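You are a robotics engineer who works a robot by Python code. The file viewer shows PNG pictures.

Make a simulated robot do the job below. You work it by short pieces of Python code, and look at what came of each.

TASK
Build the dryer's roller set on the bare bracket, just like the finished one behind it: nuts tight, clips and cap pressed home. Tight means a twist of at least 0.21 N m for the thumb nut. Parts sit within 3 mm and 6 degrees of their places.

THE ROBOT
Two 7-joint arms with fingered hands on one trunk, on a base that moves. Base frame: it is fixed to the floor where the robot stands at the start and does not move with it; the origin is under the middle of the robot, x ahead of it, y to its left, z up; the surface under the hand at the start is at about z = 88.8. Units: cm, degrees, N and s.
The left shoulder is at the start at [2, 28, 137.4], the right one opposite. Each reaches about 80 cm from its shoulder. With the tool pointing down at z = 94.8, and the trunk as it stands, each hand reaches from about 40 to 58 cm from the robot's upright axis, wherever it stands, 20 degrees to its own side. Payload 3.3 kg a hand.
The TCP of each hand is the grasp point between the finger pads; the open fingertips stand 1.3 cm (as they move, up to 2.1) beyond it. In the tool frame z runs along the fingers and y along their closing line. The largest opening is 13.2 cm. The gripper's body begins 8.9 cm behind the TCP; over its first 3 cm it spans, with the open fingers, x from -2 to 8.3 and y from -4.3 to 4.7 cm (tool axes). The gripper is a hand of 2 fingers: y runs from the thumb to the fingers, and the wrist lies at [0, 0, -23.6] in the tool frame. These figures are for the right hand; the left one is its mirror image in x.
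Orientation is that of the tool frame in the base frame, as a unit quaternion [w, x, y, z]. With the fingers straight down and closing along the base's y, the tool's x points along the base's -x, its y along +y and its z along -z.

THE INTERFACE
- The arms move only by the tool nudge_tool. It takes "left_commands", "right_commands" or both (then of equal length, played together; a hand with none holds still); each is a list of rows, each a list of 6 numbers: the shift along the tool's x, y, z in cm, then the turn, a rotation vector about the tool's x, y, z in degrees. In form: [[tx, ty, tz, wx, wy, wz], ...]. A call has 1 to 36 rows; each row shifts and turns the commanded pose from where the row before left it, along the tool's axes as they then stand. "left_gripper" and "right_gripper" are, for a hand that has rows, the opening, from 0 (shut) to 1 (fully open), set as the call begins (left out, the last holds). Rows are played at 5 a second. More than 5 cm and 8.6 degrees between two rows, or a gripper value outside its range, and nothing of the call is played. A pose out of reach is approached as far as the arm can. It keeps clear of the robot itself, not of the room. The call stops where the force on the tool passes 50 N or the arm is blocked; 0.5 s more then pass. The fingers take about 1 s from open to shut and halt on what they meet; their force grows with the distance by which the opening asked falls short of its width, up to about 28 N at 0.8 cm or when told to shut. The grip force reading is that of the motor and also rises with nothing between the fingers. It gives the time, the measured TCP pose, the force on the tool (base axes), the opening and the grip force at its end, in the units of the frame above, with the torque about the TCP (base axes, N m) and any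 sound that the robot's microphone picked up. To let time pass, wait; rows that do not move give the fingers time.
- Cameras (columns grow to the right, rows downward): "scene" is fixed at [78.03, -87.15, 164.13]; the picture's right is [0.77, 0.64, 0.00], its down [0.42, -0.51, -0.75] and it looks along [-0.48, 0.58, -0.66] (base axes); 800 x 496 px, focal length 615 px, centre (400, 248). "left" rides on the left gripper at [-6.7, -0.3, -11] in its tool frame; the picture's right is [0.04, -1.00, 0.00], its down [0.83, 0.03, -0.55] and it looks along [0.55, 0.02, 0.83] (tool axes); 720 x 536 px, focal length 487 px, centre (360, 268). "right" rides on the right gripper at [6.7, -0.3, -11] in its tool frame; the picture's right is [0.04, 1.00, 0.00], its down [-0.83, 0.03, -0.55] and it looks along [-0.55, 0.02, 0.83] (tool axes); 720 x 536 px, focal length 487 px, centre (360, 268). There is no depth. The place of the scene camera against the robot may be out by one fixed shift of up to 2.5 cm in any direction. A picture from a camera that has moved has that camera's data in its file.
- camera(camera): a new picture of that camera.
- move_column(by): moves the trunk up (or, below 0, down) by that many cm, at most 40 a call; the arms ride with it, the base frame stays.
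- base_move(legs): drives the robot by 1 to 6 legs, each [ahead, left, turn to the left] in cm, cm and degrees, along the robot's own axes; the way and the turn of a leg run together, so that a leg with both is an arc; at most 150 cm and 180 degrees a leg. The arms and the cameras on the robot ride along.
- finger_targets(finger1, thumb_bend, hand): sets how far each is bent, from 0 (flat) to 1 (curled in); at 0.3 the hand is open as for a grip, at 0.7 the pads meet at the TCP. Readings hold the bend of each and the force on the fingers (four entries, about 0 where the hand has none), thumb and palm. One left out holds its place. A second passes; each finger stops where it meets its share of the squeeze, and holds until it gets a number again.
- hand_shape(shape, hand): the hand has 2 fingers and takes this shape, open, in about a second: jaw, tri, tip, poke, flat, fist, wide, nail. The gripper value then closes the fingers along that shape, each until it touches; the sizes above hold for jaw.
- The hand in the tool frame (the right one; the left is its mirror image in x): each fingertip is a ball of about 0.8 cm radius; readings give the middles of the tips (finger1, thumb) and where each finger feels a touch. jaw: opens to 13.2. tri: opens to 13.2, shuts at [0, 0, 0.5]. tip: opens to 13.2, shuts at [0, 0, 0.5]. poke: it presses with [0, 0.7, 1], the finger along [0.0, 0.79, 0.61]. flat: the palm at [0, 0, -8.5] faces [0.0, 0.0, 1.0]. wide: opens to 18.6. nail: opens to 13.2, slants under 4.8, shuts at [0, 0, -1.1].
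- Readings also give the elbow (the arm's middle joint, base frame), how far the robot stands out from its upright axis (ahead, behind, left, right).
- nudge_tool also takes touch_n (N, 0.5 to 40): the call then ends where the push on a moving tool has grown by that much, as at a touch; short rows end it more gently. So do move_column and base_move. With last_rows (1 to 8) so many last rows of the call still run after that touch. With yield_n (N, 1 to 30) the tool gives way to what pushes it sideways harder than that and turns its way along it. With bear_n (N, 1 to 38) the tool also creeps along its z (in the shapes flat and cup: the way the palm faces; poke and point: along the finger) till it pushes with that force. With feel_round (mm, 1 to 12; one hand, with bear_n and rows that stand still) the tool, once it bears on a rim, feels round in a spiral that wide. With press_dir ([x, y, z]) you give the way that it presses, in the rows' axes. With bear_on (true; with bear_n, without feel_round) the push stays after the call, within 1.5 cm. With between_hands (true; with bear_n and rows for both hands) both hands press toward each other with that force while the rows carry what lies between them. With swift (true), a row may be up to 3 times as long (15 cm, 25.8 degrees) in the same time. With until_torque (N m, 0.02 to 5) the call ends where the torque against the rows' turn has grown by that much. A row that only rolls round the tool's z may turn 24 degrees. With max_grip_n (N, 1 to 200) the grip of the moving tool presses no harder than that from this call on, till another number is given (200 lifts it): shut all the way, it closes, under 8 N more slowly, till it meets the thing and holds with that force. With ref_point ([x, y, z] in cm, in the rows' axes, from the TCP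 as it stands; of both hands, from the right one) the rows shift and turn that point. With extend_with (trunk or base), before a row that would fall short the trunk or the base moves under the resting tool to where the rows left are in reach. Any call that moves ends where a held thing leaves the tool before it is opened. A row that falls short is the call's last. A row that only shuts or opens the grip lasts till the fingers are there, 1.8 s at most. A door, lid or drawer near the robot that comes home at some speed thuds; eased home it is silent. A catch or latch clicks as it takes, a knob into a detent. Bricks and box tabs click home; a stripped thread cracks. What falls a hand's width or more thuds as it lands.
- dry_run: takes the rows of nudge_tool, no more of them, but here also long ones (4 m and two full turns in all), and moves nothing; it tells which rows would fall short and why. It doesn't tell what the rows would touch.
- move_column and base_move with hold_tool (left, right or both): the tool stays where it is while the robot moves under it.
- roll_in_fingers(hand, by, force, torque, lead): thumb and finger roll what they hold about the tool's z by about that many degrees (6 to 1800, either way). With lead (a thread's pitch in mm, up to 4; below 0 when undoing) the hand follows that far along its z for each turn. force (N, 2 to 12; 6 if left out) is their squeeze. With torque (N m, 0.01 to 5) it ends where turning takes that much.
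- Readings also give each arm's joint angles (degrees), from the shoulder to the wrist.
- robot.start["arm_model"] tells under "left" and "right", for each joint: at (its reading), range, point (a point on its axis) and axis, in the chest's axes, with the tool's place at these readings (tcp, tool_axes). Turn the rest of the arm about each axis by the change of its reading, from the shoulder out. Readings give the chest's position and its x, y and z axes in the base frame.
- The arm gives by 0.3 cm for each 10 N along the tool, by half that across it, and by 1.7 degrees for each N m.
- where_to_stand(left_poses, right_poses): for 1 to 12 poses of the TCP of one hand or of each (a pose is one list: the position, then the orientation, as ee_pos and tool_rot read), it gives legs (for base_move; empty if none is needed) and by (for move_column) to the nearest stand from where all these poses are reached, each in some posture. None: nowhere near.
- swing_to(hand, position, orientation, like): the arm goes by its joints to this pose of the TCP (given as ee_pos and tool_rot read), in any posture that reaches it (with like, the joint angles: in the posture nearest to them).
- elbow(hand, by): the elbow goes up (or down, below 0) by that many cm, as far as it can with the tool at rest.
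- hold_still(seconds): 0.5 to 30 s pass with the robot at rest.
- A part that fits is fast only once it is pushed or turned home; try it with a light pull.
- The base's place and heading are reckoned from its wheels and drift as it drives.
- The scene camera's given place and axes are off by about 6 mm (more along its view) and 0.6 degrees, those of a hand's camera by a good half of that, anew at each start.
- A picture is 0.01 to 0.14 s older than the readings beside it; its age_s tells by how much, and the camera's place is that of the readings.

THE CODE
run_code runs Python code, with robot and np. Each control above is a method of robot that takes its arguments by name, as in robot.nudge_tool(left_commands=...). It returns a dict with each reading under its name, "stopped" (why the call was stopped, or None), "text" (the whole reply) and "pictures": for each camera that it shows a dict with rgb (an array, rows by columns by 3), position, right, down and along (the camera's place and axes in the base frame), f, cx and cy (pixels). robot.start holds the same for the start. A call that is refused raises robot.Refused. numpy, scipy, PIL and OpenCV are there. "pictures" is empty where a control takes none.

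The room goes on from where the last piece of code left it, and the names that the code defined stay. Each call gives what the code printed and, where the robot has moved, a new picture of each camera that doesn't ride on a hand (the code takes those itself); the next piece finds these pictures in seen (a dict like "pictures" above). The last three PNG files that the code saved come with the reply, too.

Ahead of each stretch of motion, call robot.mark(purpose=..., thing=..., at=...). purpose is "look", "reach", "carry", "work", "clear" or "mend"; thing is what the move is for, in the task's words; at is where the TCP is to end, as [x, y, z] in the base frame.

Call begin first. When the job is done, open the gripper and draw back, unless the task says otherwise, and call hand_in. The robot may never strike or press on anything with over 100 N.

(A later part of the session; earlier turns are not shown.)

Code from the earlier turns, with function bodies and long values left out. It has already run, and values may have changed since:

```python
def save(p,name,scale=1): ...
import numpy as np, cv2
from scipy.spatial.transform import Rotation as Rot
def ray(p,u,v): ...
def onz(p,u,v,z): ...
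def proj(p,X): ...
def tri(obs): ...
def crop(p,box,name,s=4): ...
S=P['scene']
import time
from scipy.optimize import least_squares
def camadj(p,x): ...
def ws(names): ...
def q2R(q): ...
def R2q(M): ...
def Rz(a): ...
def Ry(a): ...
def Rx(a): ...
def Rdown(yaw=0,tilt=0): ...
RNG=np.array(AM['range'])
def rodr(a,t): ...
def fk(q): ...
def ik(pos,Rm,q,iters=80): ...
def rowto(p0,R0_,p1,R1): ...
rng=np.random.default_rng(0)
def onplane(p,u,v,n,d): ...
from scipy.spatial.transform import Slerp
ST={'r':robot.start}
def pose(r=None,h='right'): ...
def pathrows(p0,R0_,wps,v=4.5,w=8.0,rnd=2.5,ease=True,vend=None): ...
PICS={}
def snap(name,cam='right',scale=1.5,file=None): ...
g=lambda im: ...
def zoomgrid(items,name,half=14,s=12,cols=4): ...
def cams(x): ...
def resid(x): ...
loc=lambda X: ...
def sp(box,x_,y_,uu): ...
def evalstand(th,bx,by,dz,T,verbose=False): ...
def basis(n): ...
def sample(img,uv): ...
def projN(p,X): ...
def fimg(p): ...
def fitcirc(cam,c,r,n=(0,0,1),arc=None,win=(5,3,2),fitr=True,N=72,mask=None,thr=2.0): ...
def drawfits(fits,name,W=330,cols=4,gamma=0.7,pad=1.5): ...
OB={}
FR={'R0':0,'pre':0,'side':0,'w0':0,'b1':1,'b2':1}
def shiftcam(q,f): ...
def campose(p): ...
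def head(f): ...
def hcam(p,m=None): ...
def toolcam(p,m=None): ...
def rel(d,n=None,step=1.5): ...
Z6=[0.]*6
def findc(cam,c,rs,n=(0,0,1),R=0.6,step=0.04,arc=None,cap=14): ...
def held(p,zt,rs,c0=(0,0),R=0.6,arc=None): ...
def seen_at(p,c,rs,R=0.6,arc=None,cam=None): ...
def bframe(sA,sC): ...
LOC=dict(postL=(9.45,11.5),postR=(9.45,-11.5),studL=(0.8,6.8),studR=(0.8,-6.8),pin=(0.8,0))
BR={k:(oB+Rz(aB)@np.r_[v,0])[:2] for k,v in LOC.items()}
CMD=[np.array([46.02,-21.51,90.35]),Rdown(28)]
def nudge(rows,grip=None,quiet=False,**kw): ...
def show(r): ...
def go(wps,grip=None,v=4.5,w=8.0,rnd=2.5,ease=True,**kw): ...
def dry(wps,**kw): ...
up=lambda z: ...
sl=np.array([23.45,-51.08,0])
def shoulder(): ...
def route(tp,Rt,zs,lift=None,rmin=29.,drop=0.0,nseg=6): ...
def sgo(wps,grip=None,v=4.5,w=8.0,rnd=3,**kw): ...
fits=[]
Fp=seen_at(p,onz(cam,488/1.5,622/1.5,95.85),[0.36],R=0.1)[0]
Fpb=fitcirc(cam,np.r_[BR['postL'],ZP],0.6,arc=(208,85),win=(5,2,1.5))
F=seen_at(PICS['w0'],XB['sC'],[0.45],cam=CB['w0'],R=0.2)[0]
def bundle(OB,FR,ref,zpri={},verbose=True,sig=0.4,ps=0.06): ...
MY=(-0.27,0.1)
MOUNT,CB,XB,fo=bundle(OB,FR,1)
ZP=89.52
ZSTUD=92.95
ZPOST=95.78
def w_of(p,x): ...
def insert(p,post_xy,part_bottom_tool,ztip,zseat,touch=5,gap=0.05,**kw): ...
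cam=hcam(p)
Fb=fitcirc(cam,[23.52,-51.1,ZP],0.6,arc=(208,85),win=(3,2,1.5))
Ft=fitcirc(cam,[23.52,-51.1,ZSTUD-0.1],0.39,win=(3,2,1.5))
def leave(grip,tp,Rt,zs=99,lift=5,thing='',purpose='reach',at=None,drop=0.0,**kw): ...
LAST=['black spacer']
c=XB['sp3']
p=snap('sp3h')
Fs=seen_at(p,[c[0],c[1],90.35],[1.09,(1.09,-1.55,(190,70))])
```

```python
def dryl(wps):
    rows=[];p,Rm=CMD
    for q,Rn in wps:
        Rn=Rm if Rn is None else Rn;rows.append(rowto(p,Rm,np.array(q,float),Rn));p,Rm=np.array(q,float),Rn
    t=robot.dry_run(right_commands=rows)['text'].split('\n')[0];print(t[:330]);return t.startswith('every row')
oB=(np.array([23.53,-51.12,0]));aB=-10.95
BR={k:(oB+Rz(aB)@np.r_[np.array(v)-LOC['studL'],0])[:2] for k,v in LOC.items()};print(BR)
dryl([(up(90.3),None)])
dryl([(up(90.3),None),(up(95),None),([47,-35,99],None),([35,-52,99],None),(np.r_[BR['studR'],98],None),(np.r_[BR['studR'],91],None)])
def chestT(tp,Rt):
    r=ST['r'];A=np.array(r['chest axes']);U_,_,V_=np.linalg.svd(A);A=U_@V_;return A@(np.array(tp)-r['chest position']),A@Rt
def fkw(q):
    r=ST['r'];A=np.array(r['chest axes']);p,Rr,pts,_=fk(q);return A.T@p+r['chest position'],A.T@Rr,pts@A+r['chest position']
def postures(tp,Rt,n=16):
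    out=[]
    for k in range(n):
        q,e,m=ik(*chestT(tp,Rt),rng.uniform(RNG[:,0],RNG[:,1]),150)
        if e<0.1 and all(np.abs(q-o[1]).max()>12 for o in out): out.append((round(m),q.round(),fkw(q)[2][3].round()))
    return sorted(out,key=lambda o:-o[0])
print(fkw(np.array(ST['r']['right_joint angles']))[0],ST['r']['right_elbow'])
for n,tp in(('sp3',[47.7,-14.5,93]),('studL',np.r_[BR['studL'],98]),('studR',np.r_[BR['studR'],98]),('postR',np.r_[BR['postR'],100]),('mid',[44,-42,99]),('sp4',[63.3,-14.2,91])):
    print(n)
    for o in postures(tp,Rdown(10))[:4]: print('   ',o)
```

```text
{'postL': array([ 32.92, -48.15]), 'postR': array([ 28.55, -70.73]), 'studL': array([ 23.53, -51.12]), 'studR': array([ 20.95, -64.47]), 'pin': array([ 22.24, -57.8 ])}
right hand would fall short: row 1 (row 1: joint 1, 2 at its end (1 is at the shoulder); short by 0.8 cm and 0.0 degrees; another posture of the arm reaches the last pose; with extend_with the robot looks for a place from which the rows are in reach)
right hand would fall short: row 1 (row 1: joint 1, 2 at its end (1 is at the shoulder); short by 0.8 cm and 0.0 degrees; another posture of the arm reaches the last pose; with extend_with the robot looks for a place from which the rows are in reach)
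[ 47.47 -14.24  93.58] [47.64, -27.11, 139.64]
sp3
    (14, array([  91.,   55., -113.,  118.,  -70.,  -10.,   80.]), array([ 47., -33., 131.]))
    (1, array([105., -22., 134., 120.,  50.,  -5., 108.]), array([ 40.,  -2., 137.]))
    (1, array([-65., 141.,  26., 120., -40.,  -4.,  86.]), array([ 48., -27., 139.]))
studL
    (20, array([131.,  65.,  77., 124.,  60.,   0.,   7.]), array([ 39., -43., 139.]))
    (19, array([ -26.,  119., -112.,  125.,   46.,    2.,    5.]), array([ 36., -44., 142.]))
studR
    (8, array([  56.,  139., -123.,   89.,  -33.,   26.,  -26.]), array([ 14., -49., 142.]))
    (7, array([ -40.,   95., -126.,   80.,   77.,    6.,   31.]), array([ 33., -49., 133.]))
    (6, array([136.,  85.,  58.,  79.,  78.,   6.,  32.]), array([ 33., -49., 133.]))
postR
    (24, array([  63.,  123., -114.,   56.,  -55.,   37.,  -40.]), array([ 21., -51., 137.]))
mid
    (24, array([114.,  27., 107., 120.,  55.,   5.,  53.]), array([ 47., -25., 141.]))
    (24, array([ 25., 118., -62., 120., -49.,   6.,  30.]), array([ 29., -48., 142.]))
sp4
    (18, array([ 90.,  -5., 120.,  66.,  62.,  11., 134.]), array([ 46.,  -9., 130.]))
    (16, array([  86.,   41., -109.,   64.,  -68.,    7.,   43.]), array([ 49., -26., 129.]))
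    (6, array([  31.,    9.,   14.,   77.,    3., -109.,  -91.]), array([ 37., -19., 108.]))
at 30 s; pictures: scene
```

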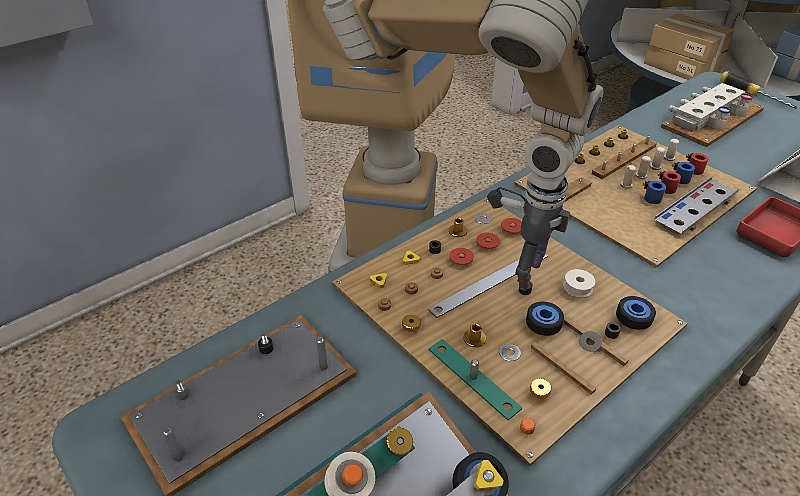

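```python
def simswing(qa,qb,n=9):
    for s in np.linspace(0,1,n):
        p,Rr,pts=fkw(np.array(qa)*(1-s)+np.array(qb)*s);print('  ',p.round(1),'zax',Rr[:,2].round(2),'elbow',pts[3].round())
qn=np.array(ST['r']['right_joint angles'])
simswing(qn,[91,55,-113,118,-70,-10,80])
print()
simswing([54,140,-125,122,-25,0,-26],[91,55,-113,118,-70,-10,80])
print()
simswing([56,139,-123,89,-33,26,-26],[86,41,-109,64,-68,7,43])
```

```text
[ 47.5 -14.2  93.6] zax [ 0. -0. -1.] elbow [ 48. -27. 140.]
   [ 53.9 -25.   98.1] zax [ 0.15 -0.09 -0.98] elbow [ 44. -34. 143.]
   [ 54.  -32.9  99.5] zax [ 0.17 -0.11 -0.98] elbow [ 39. -41. 143.]
   [ 50.9 -35.3  97.2] zax [ 0.13 -0.05 -0.99] elbow [ 36. -45. 139.]
   [ 47.6 -32.3  93.4] zax [ 0.05  0.07 -1.  ] elbow [ 35. -47. 134.]
   [ 45.  -25.9  90.5] zax [-0.04  0.17 -0.98] elbow [ 36. -46. 129.]
   [ 43.7 -19.3  89.6] zax [-0.11  0.21 -0.97] elbow [ 40. -43. 126.]
   [ 44.1 -15.3  90.4] zax [-0.11  0.14 -0.98] elbow [ 44. -38. 127.]
   [ 47.7 -14.8  92.8] zax [ 0. -0. -1.] elbow [ 47. -33. 131.]

   [ 23.2 -50.5  94. ] zax [ 0.02  0.02 -1.  ] elbow [ 14. -49. 143.]
   [ 26.3 -46.   91. ] zax [-0.04  0.11 -0.99] elbow [ 18. -51. 139.]
   [ 29.4 -41.4  88.9] zax [-0.1   0.16 -0.98] elbow [ 22. -51. 136.]
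   [ 32.5 -36.8  87.6] zax [-0.15  0.18 -0.97] elbow [ 27. -51. 133.]
   [ 35.7 -32.3  87.2] zax [-0.18  0.17 -0.97] elbow [ 32. -49. 131.]
   [ 38.8 -27.9  87.5] zax [-0.18  0.14 -0.97] elbow [ 37. -46. 129.]
   [ 41.9 -23.6  88.6] zax [-0.15  0.09 -0.98] elbow [ 41. -43. 129.]
   [ 44.9 -19.2  90.3] zax [-0.09  0.04 -1.  ] elbow [ 44. -38. 129.]
   [ 47.7 -14.8  92.8] zax [ 0. -0. -1.] elbow [ 47. -33. 131.]

   [ 20.9 -64.6  98.1] zax [ 0. -0. -1.] elbow [ 14. -49. 142.]
   [ 27.3 -62.1  93.7] zax [-0.04  0.05 -1.  ] elbow [ 19. -51. 138.]
   [ 34.1 -58.2  90.1] zax [-0.08  0.08 -0.99] elbow [ 24. -51. 135.]
   [ 40.8 -53.1  87.5] zax [-0.11  0.09 -0.99] elbow [ 30. -50. 132.]
   [ 47.3 -46.8  86. ] zax [-0.12  0.09 -0.99] elbow [ 35. -47. 129.]
   [ 53.1 -39.4  85.6] zax [-0.11  0.07 -0.99] elbow [ 40. -43. 128.]
   [ 57.9 -31.3  86.5] zax [-0.09  0.06 -0.99] elbow [ 44. -38. 127.]
   [ 61.5 -22.6  88.4] zax [-0.05  0.04 -1.  ] elbow [ 47. -33. 128.]
   [ 63.5 -13.9  91.3] zax [ 0.    0.02 -1.  ] elbow [ 49. -26. 129.]
at 30 s; pictures: none, as the robot has not moved
```

```python
robot.mark(purpose='mend',thing='black spacer',at=[47.7,-14.5,98.5])
def swing(tp,Rt,like):
    r=robot.swing_to(hand='right',position=[float(a) for a in tp],orientation=R2q(Rt),like=[float(a) for a in like]);ST['r']=r;show(r)
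    pm,Rq=pose(r);CMD[0]=np.array(tp,float)+0.25*(pm-tp);CMD[1]=Rt;return r
tp=np.array([47.7,-14.55,98.5]);qg,e,m=ik(*chestT(tp,Rdown(10)),[91,55,-113,118,-70,-10,80]);print(qg,m)
qa=ik(*chestT(up(99.5),Rdown(10)),qn,30)[0];simswing(qa,qg)
sgo([(up(99.5),None)])
swing(tp,Rdown(10),qg)
p=snap('sp3h2')
```

```text
[ 105.69   55.24 -117.77  124.02  -72.64   -1.01   84.55] 11.358049442418988
   [ 47.7 -14.4  99.5] zax [-0. -0. -1.] elbow [ 46. -30. 143.]
   [ 52.2 -23.5 102.7] zax [ 0.11 -0.04 -0.99] elbow [ 41. -37. 145.]
   [ 51.8 -29.  102.8] zax [ 0.12  0.   -0.99] elbow [ 37. -43. 143.]
   [ 49.3 -29.5 100.3] zax [ 0.08  0.1  -0.99] elbow [ 35. -46. 139.]
   [ 46.7 -25.6  97.3] zax [ 0.    0.23 -0.97] elbow [ 35. -47. 133.]
   [ 44.6 -19.6  95.6] zax [-0.09  0.31 -0.95] elbow [ 37. -46. 129.]
   [ 43.3 -14.7  95.4] zax [-0.15  0.3  -0.94] elbow [ 41. -42. 128.]
   [ 44.  -12.9  96.2] zax [-0.13  0.19 -0.97] elbow [ 45. -38. 130.]
   [ 47.7 -14.6  98.5] zax [-0. -0. -1.] elbow [ 47. -34. 135.]
t 31.1 stop None p [ 47.84 -14.44  99.31] yaw 10.3 zax [0.0, -0.002] F [0.0, 0.3, 0.3] M [-0.02, 0.03, -0.01] w 4.1 g 0.0 q [-51, 139, 27, 127, -46, 4, 89]
   dev [ 0.09 -0.04 -0.19]
t 35.6 stop None p [ 47.73 -14.63  98.59] yaw 9.9 zax [-0.004, 0.004] F [0.6, 0.2, 0.0] M [0.01, -0.01, 0.0] w 4.1 g 0.1 q [104, 56, -114, 125, -75, -1, 86]
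at 36 s; pictures: scene, sp3h2.png
```

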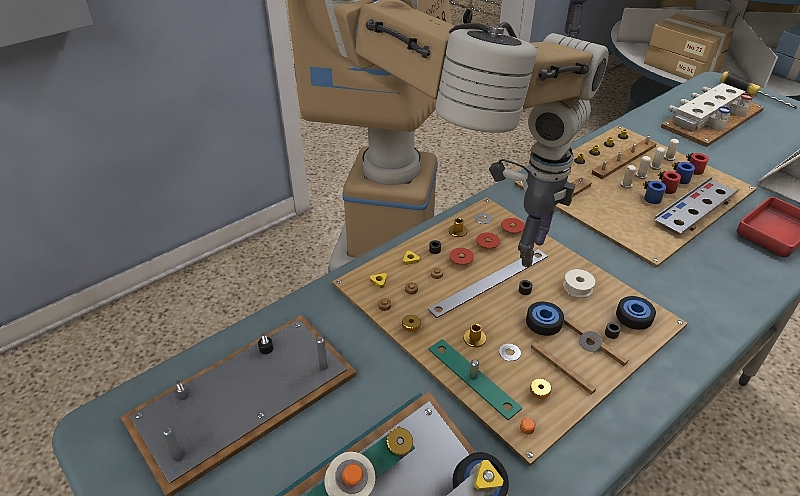

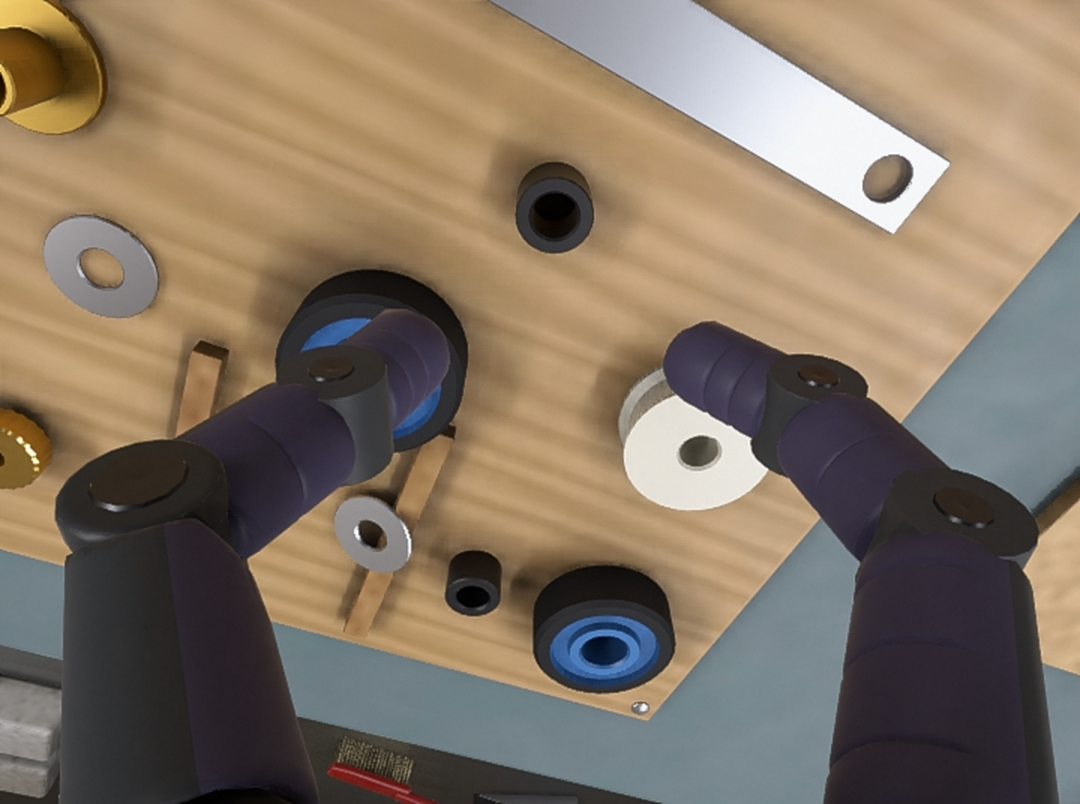

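```python
def polar(r_,az,z):
    sh=shoulder();return np.array([sh[0]+r_*np.cos(np.radians(az)),sh[1]+r_*np.sin(np.radians(az)),z])
def okl(wps):
    rows=[];p,Rm=CMD
    for q,Rn in wps:
        Rn=Rm if Rn is None else Rn;rows.append(rowto(p,Rm,np.array(q,float),Rn));p,Rm=np.array(q,float),Rn
    t=robot.dry_run(right_commands=rows)['text'].split('\n')[0];return 'ok' if t.startswith('every') else t[28:110]
t0=time.time()
for dest in('studR','postR','studL'):
  out=[(up(90.3),None),(up(95),None),([48,-35,99],None),([36,-52,99],None),(np.r_[BR[dest],99],None),(np.r_[BR[dest],91],None),(np.r_[BR[dest],98],None)]
  print(dest,okl(out))
  for r_ in(28,33,38):
    for z in(95,98):
      back=[(polar(r_,-62,98.3),None),(polar(r_,-42,max(z,96.5)),None),(polar(r_,-25,z),None),(polar(max(r_,33),-5,z),Rdown(40)),([63.3,-14.2,94],Rdown(70)),([63.3,-14.2,90.4],None)]
      print('  ',r_,z,okl(out+back))
print(time.time()-t0)
```

```text
studR ok
   28 95 ok
   28 98 ok
   33 95 ok
   33 98 ok
   38 95 ok
   38 98 ok
postR ok
   28 95 ok
   28 98 ok
   33 95 ok
   33 98 ok
   38 95 ok
   38 98 ok
studL ok
   28 95 ok
   28 98  row 11 (row 11: joint 5 at its end (1 is at the shoulder); short by 7.1 cm and 18
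   33 95 ok
   33 98  row 12, 13 (row 12: joint 1, 2 at its end (1 is at the shoulder); short by 2.1 cm
   38 95 ok
   38 98  row 12, 13 (row 12: joint 1, 2 at its end (1 is at the shoulder); short by 2.1 cm
5.215894937515259
at 36 s; pictures: scene
```

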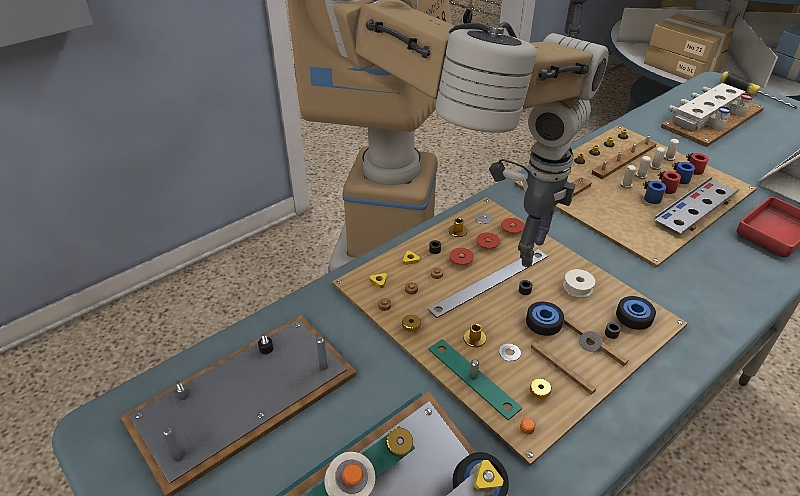

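```python
def goto_grasp(p,c,ztcp,off=(0,0.03),v=2.5,grip=None,**kw):
    """c: the part's centre as measured in picture p"""
    t=w_of(p,[off[0],off[1],0]);d=np.r_[np.array(c[:2])-t[:2],ztcp-CMD[0][2]];print('grasp correction',d)
    W=[(CMD[0]+[d[0],d[1],d[2]*0.6],None),(CMD[0]+d,None)]
    return nudge(pathrows(CMD[0],CMD[1],W,v=v,rnd=1),grip,**kw)
def close(f=12,**kw):
    r=nudge([Z6],grip=0,max_grip_n=f,**kw);print('   tips',r['right_fingertips'],r['right_finger forces']);return r
def carry(dest,Rt,z,Hxy,thing,zs=99.2,lift=5,zend=None,**kw):
    tp=np.r_[dest[:2],0]-Rt@np.r_[Hxy[:2],0];tp[2]=z
    robot.mark(purpose='carry',thing=thing,at=[float(tp[0]),float(tp[1]),float(zend or z)]);LAST[0]=thing
    return sgo(route(tp,Rt,zs,lift=lift,**kw))
SPR=[1.09,(1.09,-1.55,(0,70))]
p=PICS['sp3h2'];Fs=seen_at(p,[47.7,-14.5,90.35],[1.08,(1.09,-1.55,(190,70))]);print([F['c'] for F in Fs])
robot.mark(purpose='reach',thing='black spacer',at=[47.7,-14.5,90.35])
goto_grasp(p,(Fs[0]['c']+Fs[1]['c'])/2,90.35)
close(12)
p=snap('g',scale=0);Fs=held(p,0,SPR)
carry(BR['studR'],Rdown(10),98.2,Fs[1]['c'],'black spacer',zend=91.1,rmin=33)
p=snap('stR1');Fs=held(p,0,SPR);cam=hcam(p)
Fp=seen_at(p,np.r_[BR['studR'],ZSTUD-0.1],[0.39,(0.6,ZP-ZSTUD+0.1,(190,85))]);print([(F['c'],F['r']) for F in Fp]);drawfits([('stud',Fp),('held',Fs)],'a.png',W=500)
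```

```text
[array([ 47.8 , -14.59,  90.35]), array([ 47.8, -14.6,  88.8])]
grasp correction [ 0.07  0.   -8.17]
t 37.1 stop None p [ 47.86 -14.62  90.5 ] yaw 9.9 zax [-0.004, 0.002] F [0.1, 0.9, 1.0] M [-0.02, -0.02, -0.01] w 4.1 g 0.1 q [91, 53, -119, 116, -64, -12, 78]
   dev [ 0.08 -0.05  0.15]
t 38.6 stop None p [ 47.85 -14.62  90.52] yaw 9.8 zax [-0.004, 0.004] F [0.2, -0.2, -1.3] M [0.03, 0.01, -0.03] w 1.76 g 11.8 q [91, 53, -119, 116, -64, -12, 78]
   dev [ 0.05 -0.04  0.13]
   tips [[0.03, 1.64, 0.6], [-0.03, -1.61, 0.38]] [10.8, 0.1, 0.0, 0.0, 10.9, 0.0]
  held rim [0.04 0.01 0.  ] r 1.058 n 0.82
  held rim [0.01 0.01 1.55] r 1.101 n 0.97
Traceback (most recent call last):
  File "code38", line 18, in <module>
    carry(BR['studR'],Rdown(10),98.2,Fs[1]['c'],'black spacer',zend=91.1,rmin=33)
    ~~~~~^^^^^^^^^^^^^^^^^^^^^^^^^^^^^^^^^^^^^^^^^^^^^^^^^^^^^^^^^^^^^^^^^^^^^^^^
  File "code38", line 11, in carry
    return sgo(route(tp,Rt,zs,lift=lift,**kw))
  File "code30", line 23, in sgo
    if not t.startswith('every row'): raise RuntimeError(t+str([np.round(w_[0],1).tolist() for w_ in wps]))
                                      ^^^^^^^^^^^^^^^^^^^^^^^^^^^^^^^^^^^^^^^^^^^^^^^^^^^^^^^^^^^^^^^^^^^^^
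RuntimeError: right hand would fall short: row 7, 8, 9, 10, 11, 12, 13, 14, 15, 16, 17, 18 (row 7: joint 3, 5 at its end (1 is at the shoulder); short by 2.0 cm and 0.0 degrees; another posture of the arm reaches the last pose; with extend_with the robot looks for a place from which the rows are in reach)[[47.8, -14.6, 95.4], [52.7, -19.4, 99.2], [52.5, -27.2, 99.2], [49.8, -36.2, 99.2], [44.5, -44.4, 99.2], [38.0, -50.0, 99.2], [32.0, -53.1, 99.2], [27.2, -54.6, 99.2], [23.9, -58.9, 99.2], [21.0, -64.5, 98.2]]
at 39 s; pictures: scene
```

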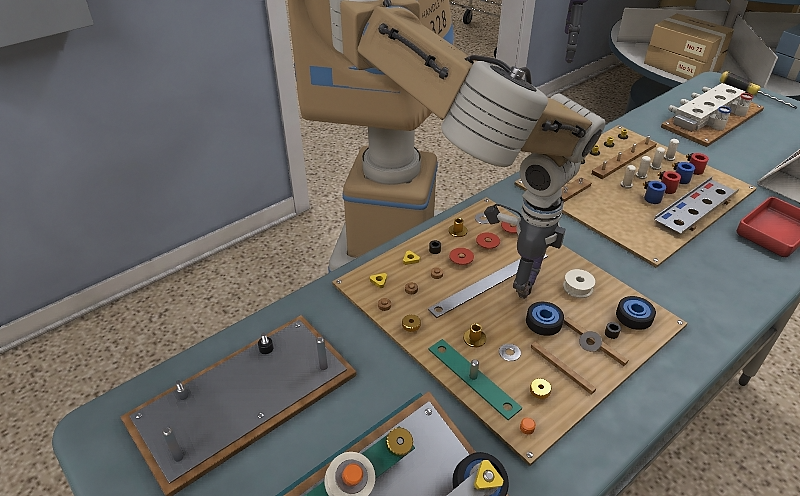

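```python
OBST={'postL':[*BR['postL'],0.6,ZPOST],'postR':[*BR['postR'],0.6,ZPOST],'studL':[*BR['studL'],1.1,ZSTUD],'studR':[*BR['studR'],1.1,ZSTUD],
 'pin0':[51.0,-35.3,0.6,93.2],'bushB':[47.0,-28.7,1.8,91.6],'bushA':[29.4,-8,1.8,91.6],'rolA':[53.8,-19,3,91.2],'rolB':[64.7,-8.5,3,91.2],'pulley':[54.4,-8,2.5,90.9]}
def sample_clear(xy):
    d=np.array(xy)-[51.2,-63.5];u=d@[0.982,-0.19];v=d@[0.19,0.982]
    return np.hypot(max(-2.5-u,0,u-16),max(abs(v)-15.5,0))
def plan(tp,Rt,grip=None,hb=1.4,rp=2.5,lift=4.,zlo=95.,bulge=0.,drop=0.,skip=(),margin=1.3,sr=(0,1)):
    sh=shoulder()[:2];p0=CMD[0];tp=np.array(tp,float)
    a=p0[:2]-sh;b=tp[:2]-sh;ra,rb=np.linalg.norm(a),np.linalg.norm(b);aa,ab=np.arctan2(a[1],a[0]),np.arctan2(b[1],b[0])
    s=np.linspace(0,1,81);r_=ra+(rb-ra)*s+bulge*np.sin(np.pi*s);az=aa+(ab-aa)*s
    xy=sh+r_[:,None]*np.stack([np.cos(az),np.sin(az)],1);dl=np.r_[0,np.cumsum(np.linalg.norm(np.diff(xy,axis=0),axis=1))]
    z0=p0[2]+lift;z1=tp[2]+drop
    zr=np.minimum(zlo,np.minimum(z0+0.7*dl,z1+0.5*(dl[-1]-dl)))
    for k,(x_,y_,ro,zt) in OBST.items():
        if k in skip: continue
        near=np.hypot(xy[:,0]-x_,xy[:,1]-y_)<ro+max(rp,4.0)+1.5
        zr[near]=np.maximum(zr[near],zt+hb+margin)
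    zr[0]=max(zr[0],z0);zr[-1]=max(zr[-1],z1)
    z=np.max(zr[None,:]-0.35*np.abs(dl[:,None]-dl[None,:]),axis=1)
    if min(sample_clear(q) for q in xy)<7.5: return None
    sl=Slerp([0,1],Rot.from_matrix(np.array([CMD[1],Rt])))
    n=max(1,int(round(dl[-1]/4.5)));W=[]
    for d in np.linspace(0,dl[-1],n+1):
        ss=np.clip((d/max(dl[-1],1e-6)-sr[0])/(sr[1]-sr[0]),0,1)
        W.append((np.array([np.interp(d,dl,xy[:,0]),np.interp(d,dl,xy[:,1]),np.interp(d,dl,z)]),sl(ss).as_matrix()))
    if W[0][0][2]-p0[2]<0.05: W=W[1:]
    if W[-1][0][2]-tp[2]>0.05: W.append((tp,Rt))
    else: W[-1]=(tp,Rt)
    return W
def best(tp,Rt,after=(),variants=None,v=4.5,**kw):
    for bulge,zlo in (variants or [(0,95),(2,95),(-2,95),(4,95),(0,94),(2,94),(4,94),(0,97),(3,97),(6,95),(-4,95),(0,99),(3,99),(6,98)]):
        W=plan(tp,Rt,bulge=bulge,zlo=zlo,**kw)
        if W is None: continue
        rows=pathrows(CMD[0],CMD[1],W,v,8,2.5);ex=[];p,Rm=np.array(tp,float),Rt
        for q,Rn in after:
            Rn=Rm if Rn is None else Rn;ex.append(rowto(p,Rm,np.array(q,float),Rn));p,Rm=np.array(q,float),Rn
        t=robot.dry_run(right_commands=rows+ex)['text'].split('\n')[0]
        if t.startswith('every'): print('route bulge',bulge,'zlo',zlo,'rows',len(rows),'zmax %.1f'%max(w_[0][2] for w_ in W));return rows
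        print('  no',bulge,zlo,t[28:60],t[t.find('('):][:60])
    raise RuntimeError('no route')
def carry(dest,Rt,z,Hxy,thing,zend,**kw):
    tp=np.r_[dest[:2],0]-Rt@np.r_[Hxy[:2],0];tp[2]=z
    rows=best(tp,Rt,after=[(np.r_[tp[:2],zend],None)],**kw)
    robot.mark(purpose='carry',thing=thing,at=[float(tp[0]),float(tp[1]),float(zend)]);LAST[0]=thing
    return nudge(rows)
def leave(grip,tp,Rt,thing,zgrasp,lift=4,grip2=None,test=True,**kw):
    after=[(np.r_[tp[:2],zgrasp],None)]+([([62,-14,91],Rt)] if test else [])
    rows=best(tp,Rt,after=after,lift=lift,**kw)
    robot.mark(purpose='clear',thing=LAST[0],at=[float(a) for a in up(CMD[0][2]+lift)])
    if grip is not None: nudge([Z6],grip,quiet=True)
    robot.mark(purpose='reach',thing=thing,at=[float(tp[0]),float(tp[1]),float(zgrasp)]);LAST[0]=thing
    return nudge(rows,grip2)
carry(BR['studR'],Rdown(10),98.2,Fs[1]['c'],'black spacer',91.1,hb=1.6)
p=snap('stR1');Fs=held(p,0,SPR);cam=hcam(p)
Fp=seen_at(p,np.r_[BR['studR'],ZSTUD-0.1],[0.39,(0.6,ZP-ZSTUD+0.1,(190,85))]);print([(F['c'],F['r']) for F in Fp]);drawfits([('stud',Fp),('held',Fs)],'a.png',W=500)
```

```text
route bulge -4 zlo 95 rows 17 zmax 98.2
t 42.5 stop None p [ 21.18 -64.41  97.87] yaw 10.2 zax [0.002, 0.002] F [-0.2, 0.3, -0.9] M [0.0, -0.02, -0.02] w 1.69 g 12.0 q [72, 145, -111, 86, -59, 17, -39]
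   dev [ 0.22  0.07 -0.33]
  held rim [0.03 0.01 0.  ] r 1.054 n 0.75
  held rim [0.02 0.01 1.55] r 1.083 n 1.00
[(array([ 20.76, -64.36,  92.85]), np.float64(0.3853390626610625)), (array([ 20.81, -64.36,  89.52]), np.float64(0.5967249556906986))]
at 42 s; pictures: scene, stR1.png, a.png
```

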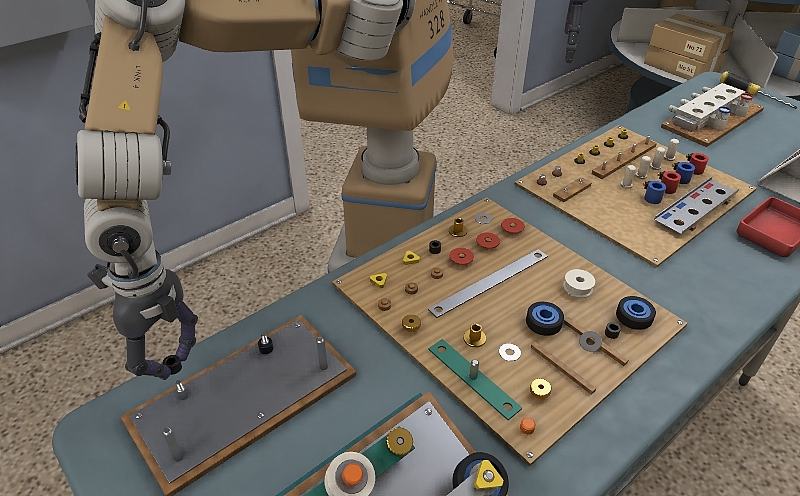

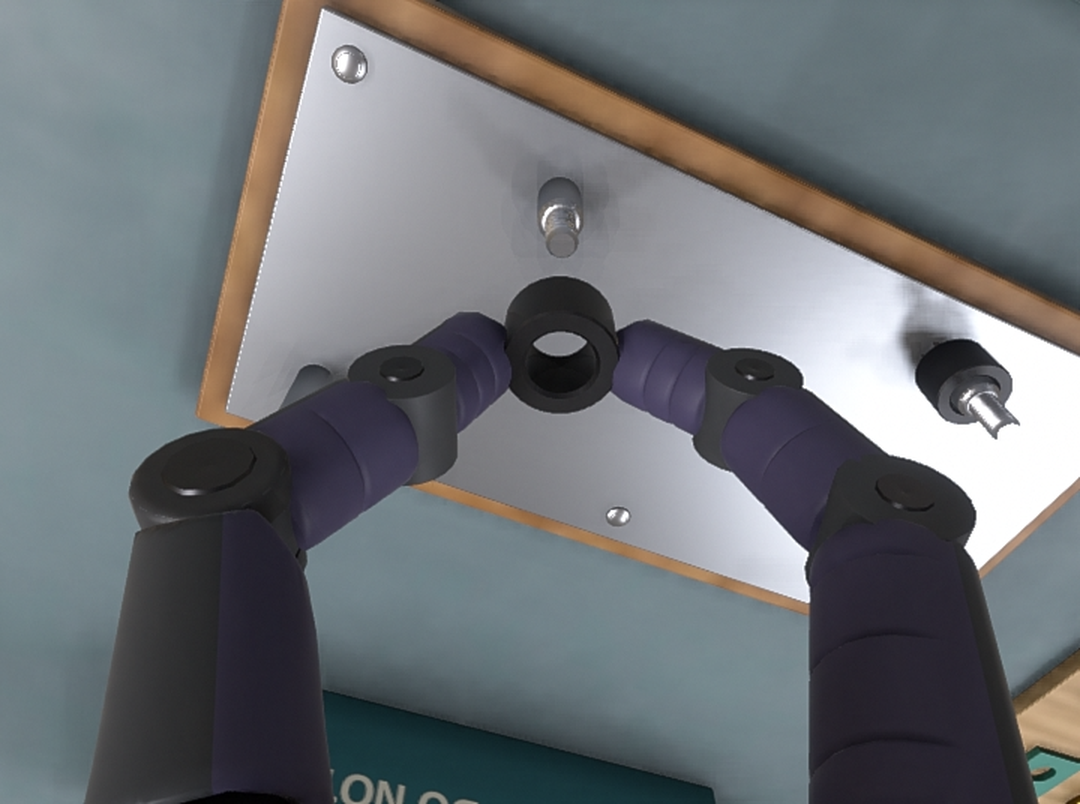

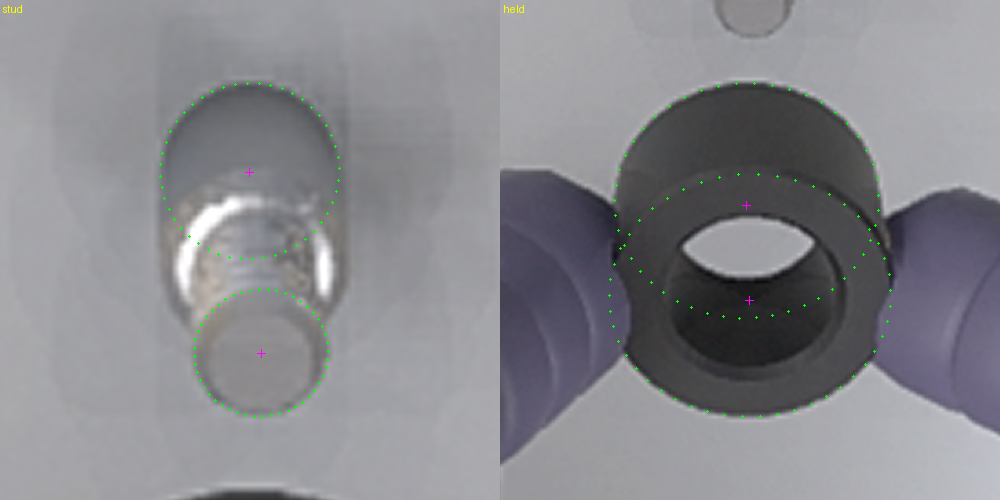

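```python
def insert(p,post_xy,part_bottom_tool,ztip,zseat,touch=5,gap=0.05,kd=0.4,v=0.5,**kw):
    pb=w_of(p,part_bottom_tool);d=np.r_[np.array(post_xy)[:2]-pb[:2],0];dev=p['tcp'][0]-CMD[0];print('correction',d[:2],'bottom z %.2f'%pb[2],'dev',dev)
    a=CMD[0]+d+kd*dev;h=pb[2]-ztip
    W=[(a-[0,0,max(min(h-0.6,h*0.6),0.0)],None),(a-[0,0,pb[2]-zseat-gap],None)]
    return nudge(pathrows(CMD[0],CMD[1],W,v=v,rnd=0.3,ease=False),touch_n=touch,**kw)
p=snap('stR1b',scale=0);Fs=held(p,0.15,SPR)
Fp=seen_at(p,np.r_[BR['studR'],ZSTUD-0.1],[0.39,(0.6,ZP-ZSTUD+0.1,(190,85))]);print([(F['c'],F['r']) for F in Fp],campose(p)[0])
insert(p,(Fp[0]['c']+Fp[1]['c'])/2,Fs[1]['c'],ZSTUD,ZP)
p=snap('stR2');held(p,0.15,SPR);print(ST['r']['right_finger forces'])
```

```text
held rim [-0.06  0.02  0.15] r 1.067 n 0.82
  held rim [-0.06  0.02  1.7 ] r 1.096 n 1.00
[(array([ 20.76, -64.36,  92.85]), np.float64(0.385065784622716)), (array([ 20.81, -64.36,  89.52]), np.float64(0.5974096501965106))] [ 21.21 -64.49  97.88]
correction [-0.46  0.02] bottom z 96.17 dev [ 0.16  0.05 -0.25]
t 45.6 stop None p [ 20.76 -64.32  91.47] yaw 10.3 zax [0.002, 0.0] F [2.5, 0.7, 1.0] M [0.0, 0.03, 0.01] w 1.69 g 11.9 q [82, 141, -123, 80, -53, 13, -41]
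   dev [0.14 0.1  0.05]
  held rim [-0.07  0.03  0.15] r 1.098 n 0.76
  held rim [-0.1   0.03  1.7 ] r 1.099 n 1.00
[11.3, 0.1, 0.0, 0.0, 11.0, 0.2]
at 46 s; pictures: scene, stR2.png
```

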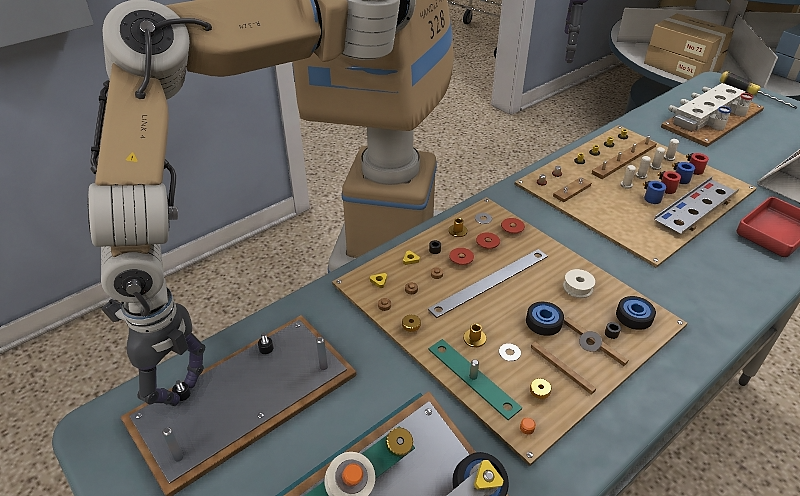

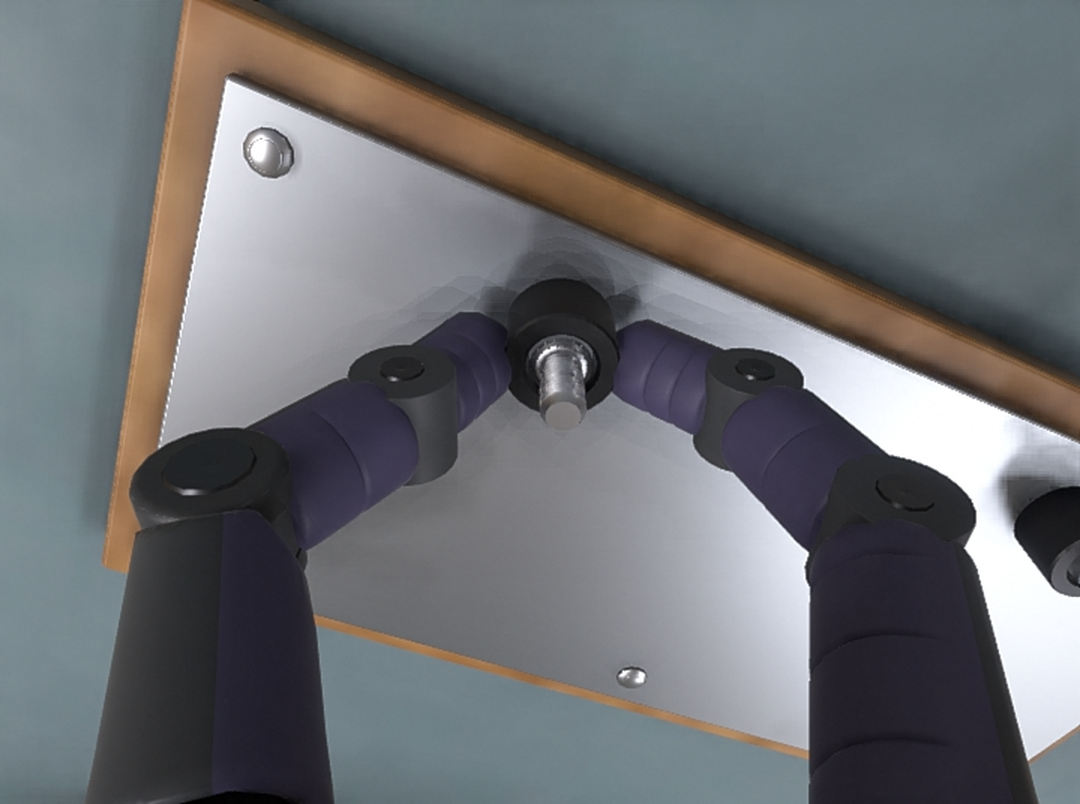

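```python
c=XB['sp4']
leave(0.31,[c[0],c[1],94.2],Rdown(72),'black spacer',90.3,lift=4,test=False)
p=snap('sp4h');Fs=seen_at(p,[c[0],c[1],90.35],[1.08,(1.09,-1.55,(252,70))]);print([(F['c'],F['r']) for F in Fs]);drawfits([('sp4',Fs)],'a.png',W=400)
```

```text
Traceback (most recent call last):
  File "code41", line 2, in <module>
    leave(0.31,[c[0],c[1],94.2],Rdown(72),'black spacer',90.3,lift=4,test=False)
    ~~~~~^^^^^^^^^^^^^^^^^^^^^^^^^^^^^^^^^^^^^^^^^^^^^^^^^^^^^^^^^^^^^^^^^^^^^^^
  File "code39", line 47, in leave
    rows=best(tp,Rt,after=after,lift=lift,**kw)
  File "code39", line 39, in best
    raise RuntimeError('no route')
RuntimeError: no route
at 46 s; pictures: none, as the robot has not moved
```

```python
def best(tp,Rt,after=(),variants=None,v=4.5,**kw):
    sh=shoulder()[:2];rm=(np.linalg.norm(CMD[0][:2]-sh)+np.linalg.norm(np.array(tp[:2])-sh))/2
    short=np.linalg.norm(CMD[0][:2]-tp[:2])<20
    vs=variants or ([(0,95)] if short else [])+[(r_-rm,z) for r_,z in((31,95),(29,95),(33,95),(31,94),(29,94),(33,94),(35,95),(27,94),(31,97),(29,97),(33,97),(31,99),(35,98),(27,96))]
    for bulge,zlo in vs:
        W=plan(tp,Rt,bulge=bulge,zlo=zlo,**kw)
        if W is None: continue
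        rows=pathrows(CMD[0],CMD[1],W,v,8,2.5);ex=[];p,Rm=np.array(tp,float),Rt
        for q,Rn in after:
            Rn=Rm if Rn is None else Rn;ex.append(rowto(p,Rm,np.array(q,float),Rn));p,Rm=np.array(q,float),Rn
        t=robot.dry_run(right_commands=rows+ex)['text'].split('\n')[0]
        if t.startswith('every'): print('route r %.0f'%(bulge+rm),'zlo',zlo,'rows',len(rows),'zmax %.1f'%max(w_[0][2] for w_ in W));ST['W']=W;return rows
        print('  no %.0f'%(bulge+rm),zlo,len(rows),t[t.find('('):][:90])
    raise RuntimeError('no route')
leave(0.31,[c[0],c[1],94.2],Rdown(72),'black spacer',90.3,lift=4,test=False)
p=snap('sp4h');Fs=seen_at(p,[c[0],c[1],90.35],[1.08,(1.09,-1.55,(252,70))]);print([(F['c'],F['r']) for F in Fs]);drawfits([('sp4',Fs)],'a.png',W=400)
```

```text
route r 31 zlo 95 rows 18 zmax 98.5
t 50.8 stop None p [ 63.51 -14.49  94.26] yaw 72.2 zax [-0.003, 0.0] F [-0.1, 0.5, 0.2] M [-0.01, 0.04, 0.04] w 4.0 g 0.0 q [89, 43, -107, 68, -73, 6, -18]
   dev [ 0.2  -0.27  0.04]
[(array([ 63.26, -14.16,  90.35]), np.float64(1.071995639226216)), (array([ 63.26, -14.17,  88.8 ]), np.float64(1.0936648383316312))]
at 51 s; pictures: scene, sp4h.png, a.png
```

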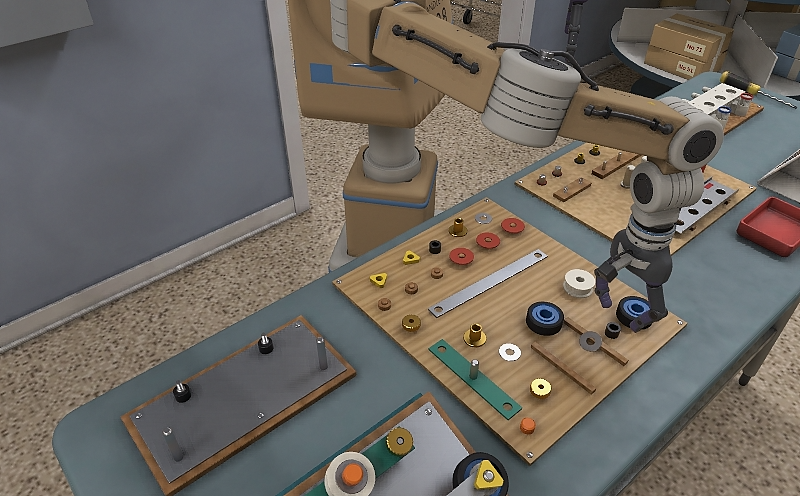

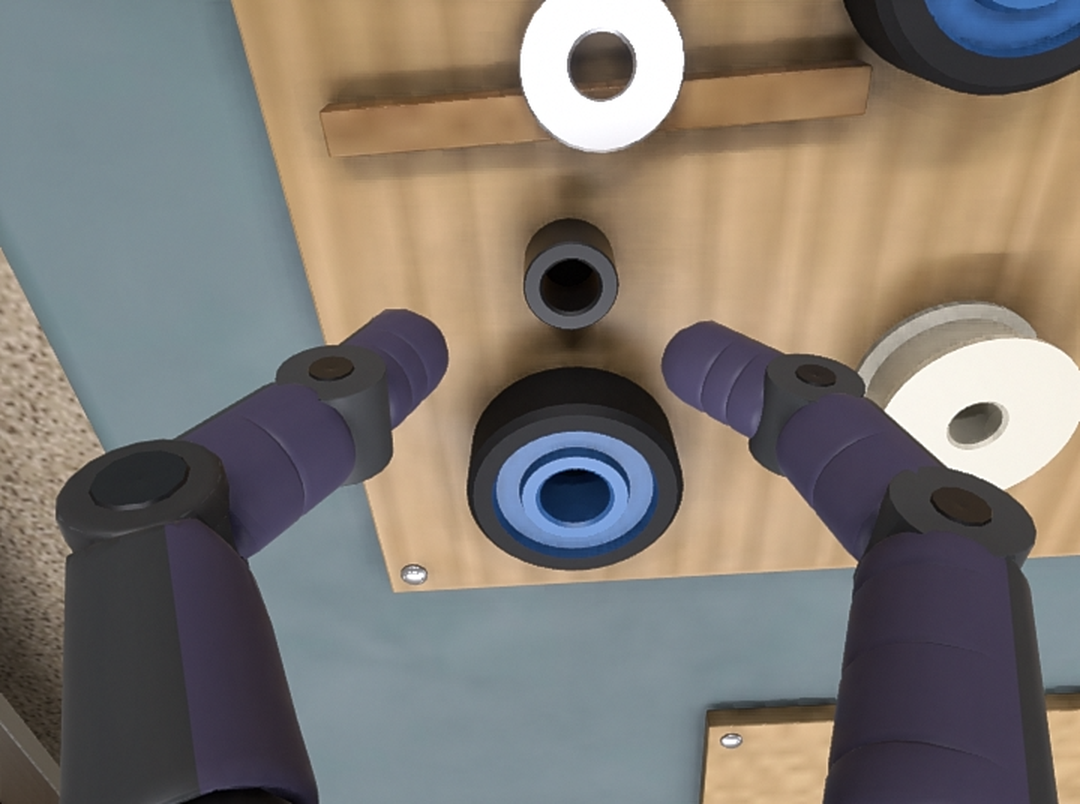

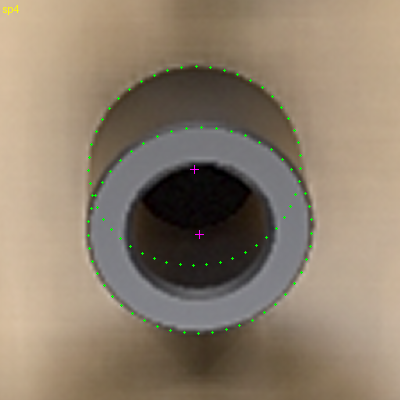

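```python
def goto_grasp(p,c,ztcp,off=(0,0.03),v=2.5,grip=None,kd=0.5,**kw):
    t=w_of(p,[off[0],off[1],0]);d=np.r_[np.array(c[:2])-t[:2]+kd*(p['tcp'][0]-CMD[0])[:2],ztcp-CMD[0][2]];print('grasp correction',d)
    W=[(CMD[0]+[d[0],d[1],d[2]*0.6],None),(CMD[0]+d,None)]
    return nudge(pathrows(CMD[0],CMD[1],W,v=v,rnd=1),grip,**kw)
goto_grasp(p,(Fs[0]['c']+Fs[1]['c'])/2,90.22)
r=close(10);zt=r['right_ee_pos'][2]-90.35
p=snap('g',scale=0);Fs=held(p,zt,SPR)
carry(BR['postR'],Rdown(15),100.9,Fs[1]['c'],'black spacer',91.1,hb=1.6)
p=snap('pR1');Fs=held(p,zt,SPR);cam=hcam(p)
Fp=seen_at(p,np.r_[BR['postR'],ZPOST-0.3],[0.58,(0.59,ZP-ZPOST+0.3,(195,85))]);print([(F['c'],F['r']) for F in Fp]);drawfits([('post',Fp),('held',Fs)],'a.png',W=600,pad=1.2)
```

```text
grasp correction [-0.15  0.21 -4.01]
t 52.0 stop None p [ 63.13 -13.96  90.19] yaw 72.2 zax [-0.003, 0.0] F [-0.9, 0.4, 2.4] M [0.0, 0.03, -0.03] w 4.07 g 0.1 q [83, 41, -107, 64, -68, 5, -19]
   dev [-0.08  0.11 -0.03]
t 52.7 stop None p [ 63.23 -14.06  90.26] yaw 72.0 zax [0.002, 0.001] F [1.1, -0.6, 4.1] M [-0.03, -0.07, 0.04] w 2.71 g 0.1 q [84, 41, -107, 64, -68, 4, -19]
   dev [ 0.04 -0.02  0.05]
   tips [[0.02, 2.11, 0.46], [-0.06, -2.21, 0.5]] [0.7, 0.1, 0.0, 0.0, 3.6, 0.0]
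  held rim [ 0.09  0.02 -0.09] r 1.051 n 0.86
  held rim [0.09 0.02 1.46] r 1.093 n 1.00
route r 31 zlo 95 rows 18 zmax 100.9
t 56.7 stop None p [ 28.5  -70.91 100.74] yaw 14.7 zax [0.004, -0.001] F [-0.1, -0.1, 0.3] M [0.01, 0.0, -0.03] w 1.75 g 9.9 q [67, 124, -108, 55, -65, 32, -51]
   dev [-0.13 -0.19 -0.16]
  held rim [ 0.32 -0.01 -0.09] r 1.098 n 0.88
  held rim [ 0.28 -0.02  1.46] r 1.090 n 1.00
[(array([ 28.35, -70.76,  95.48]), np.float64(0.6010613497967814)), (array([ 28.35, -70.78,  89.52]), np.float64(0.5979888518635169))]
at 57 s; pictures: scene, pR1.png, a.png
```

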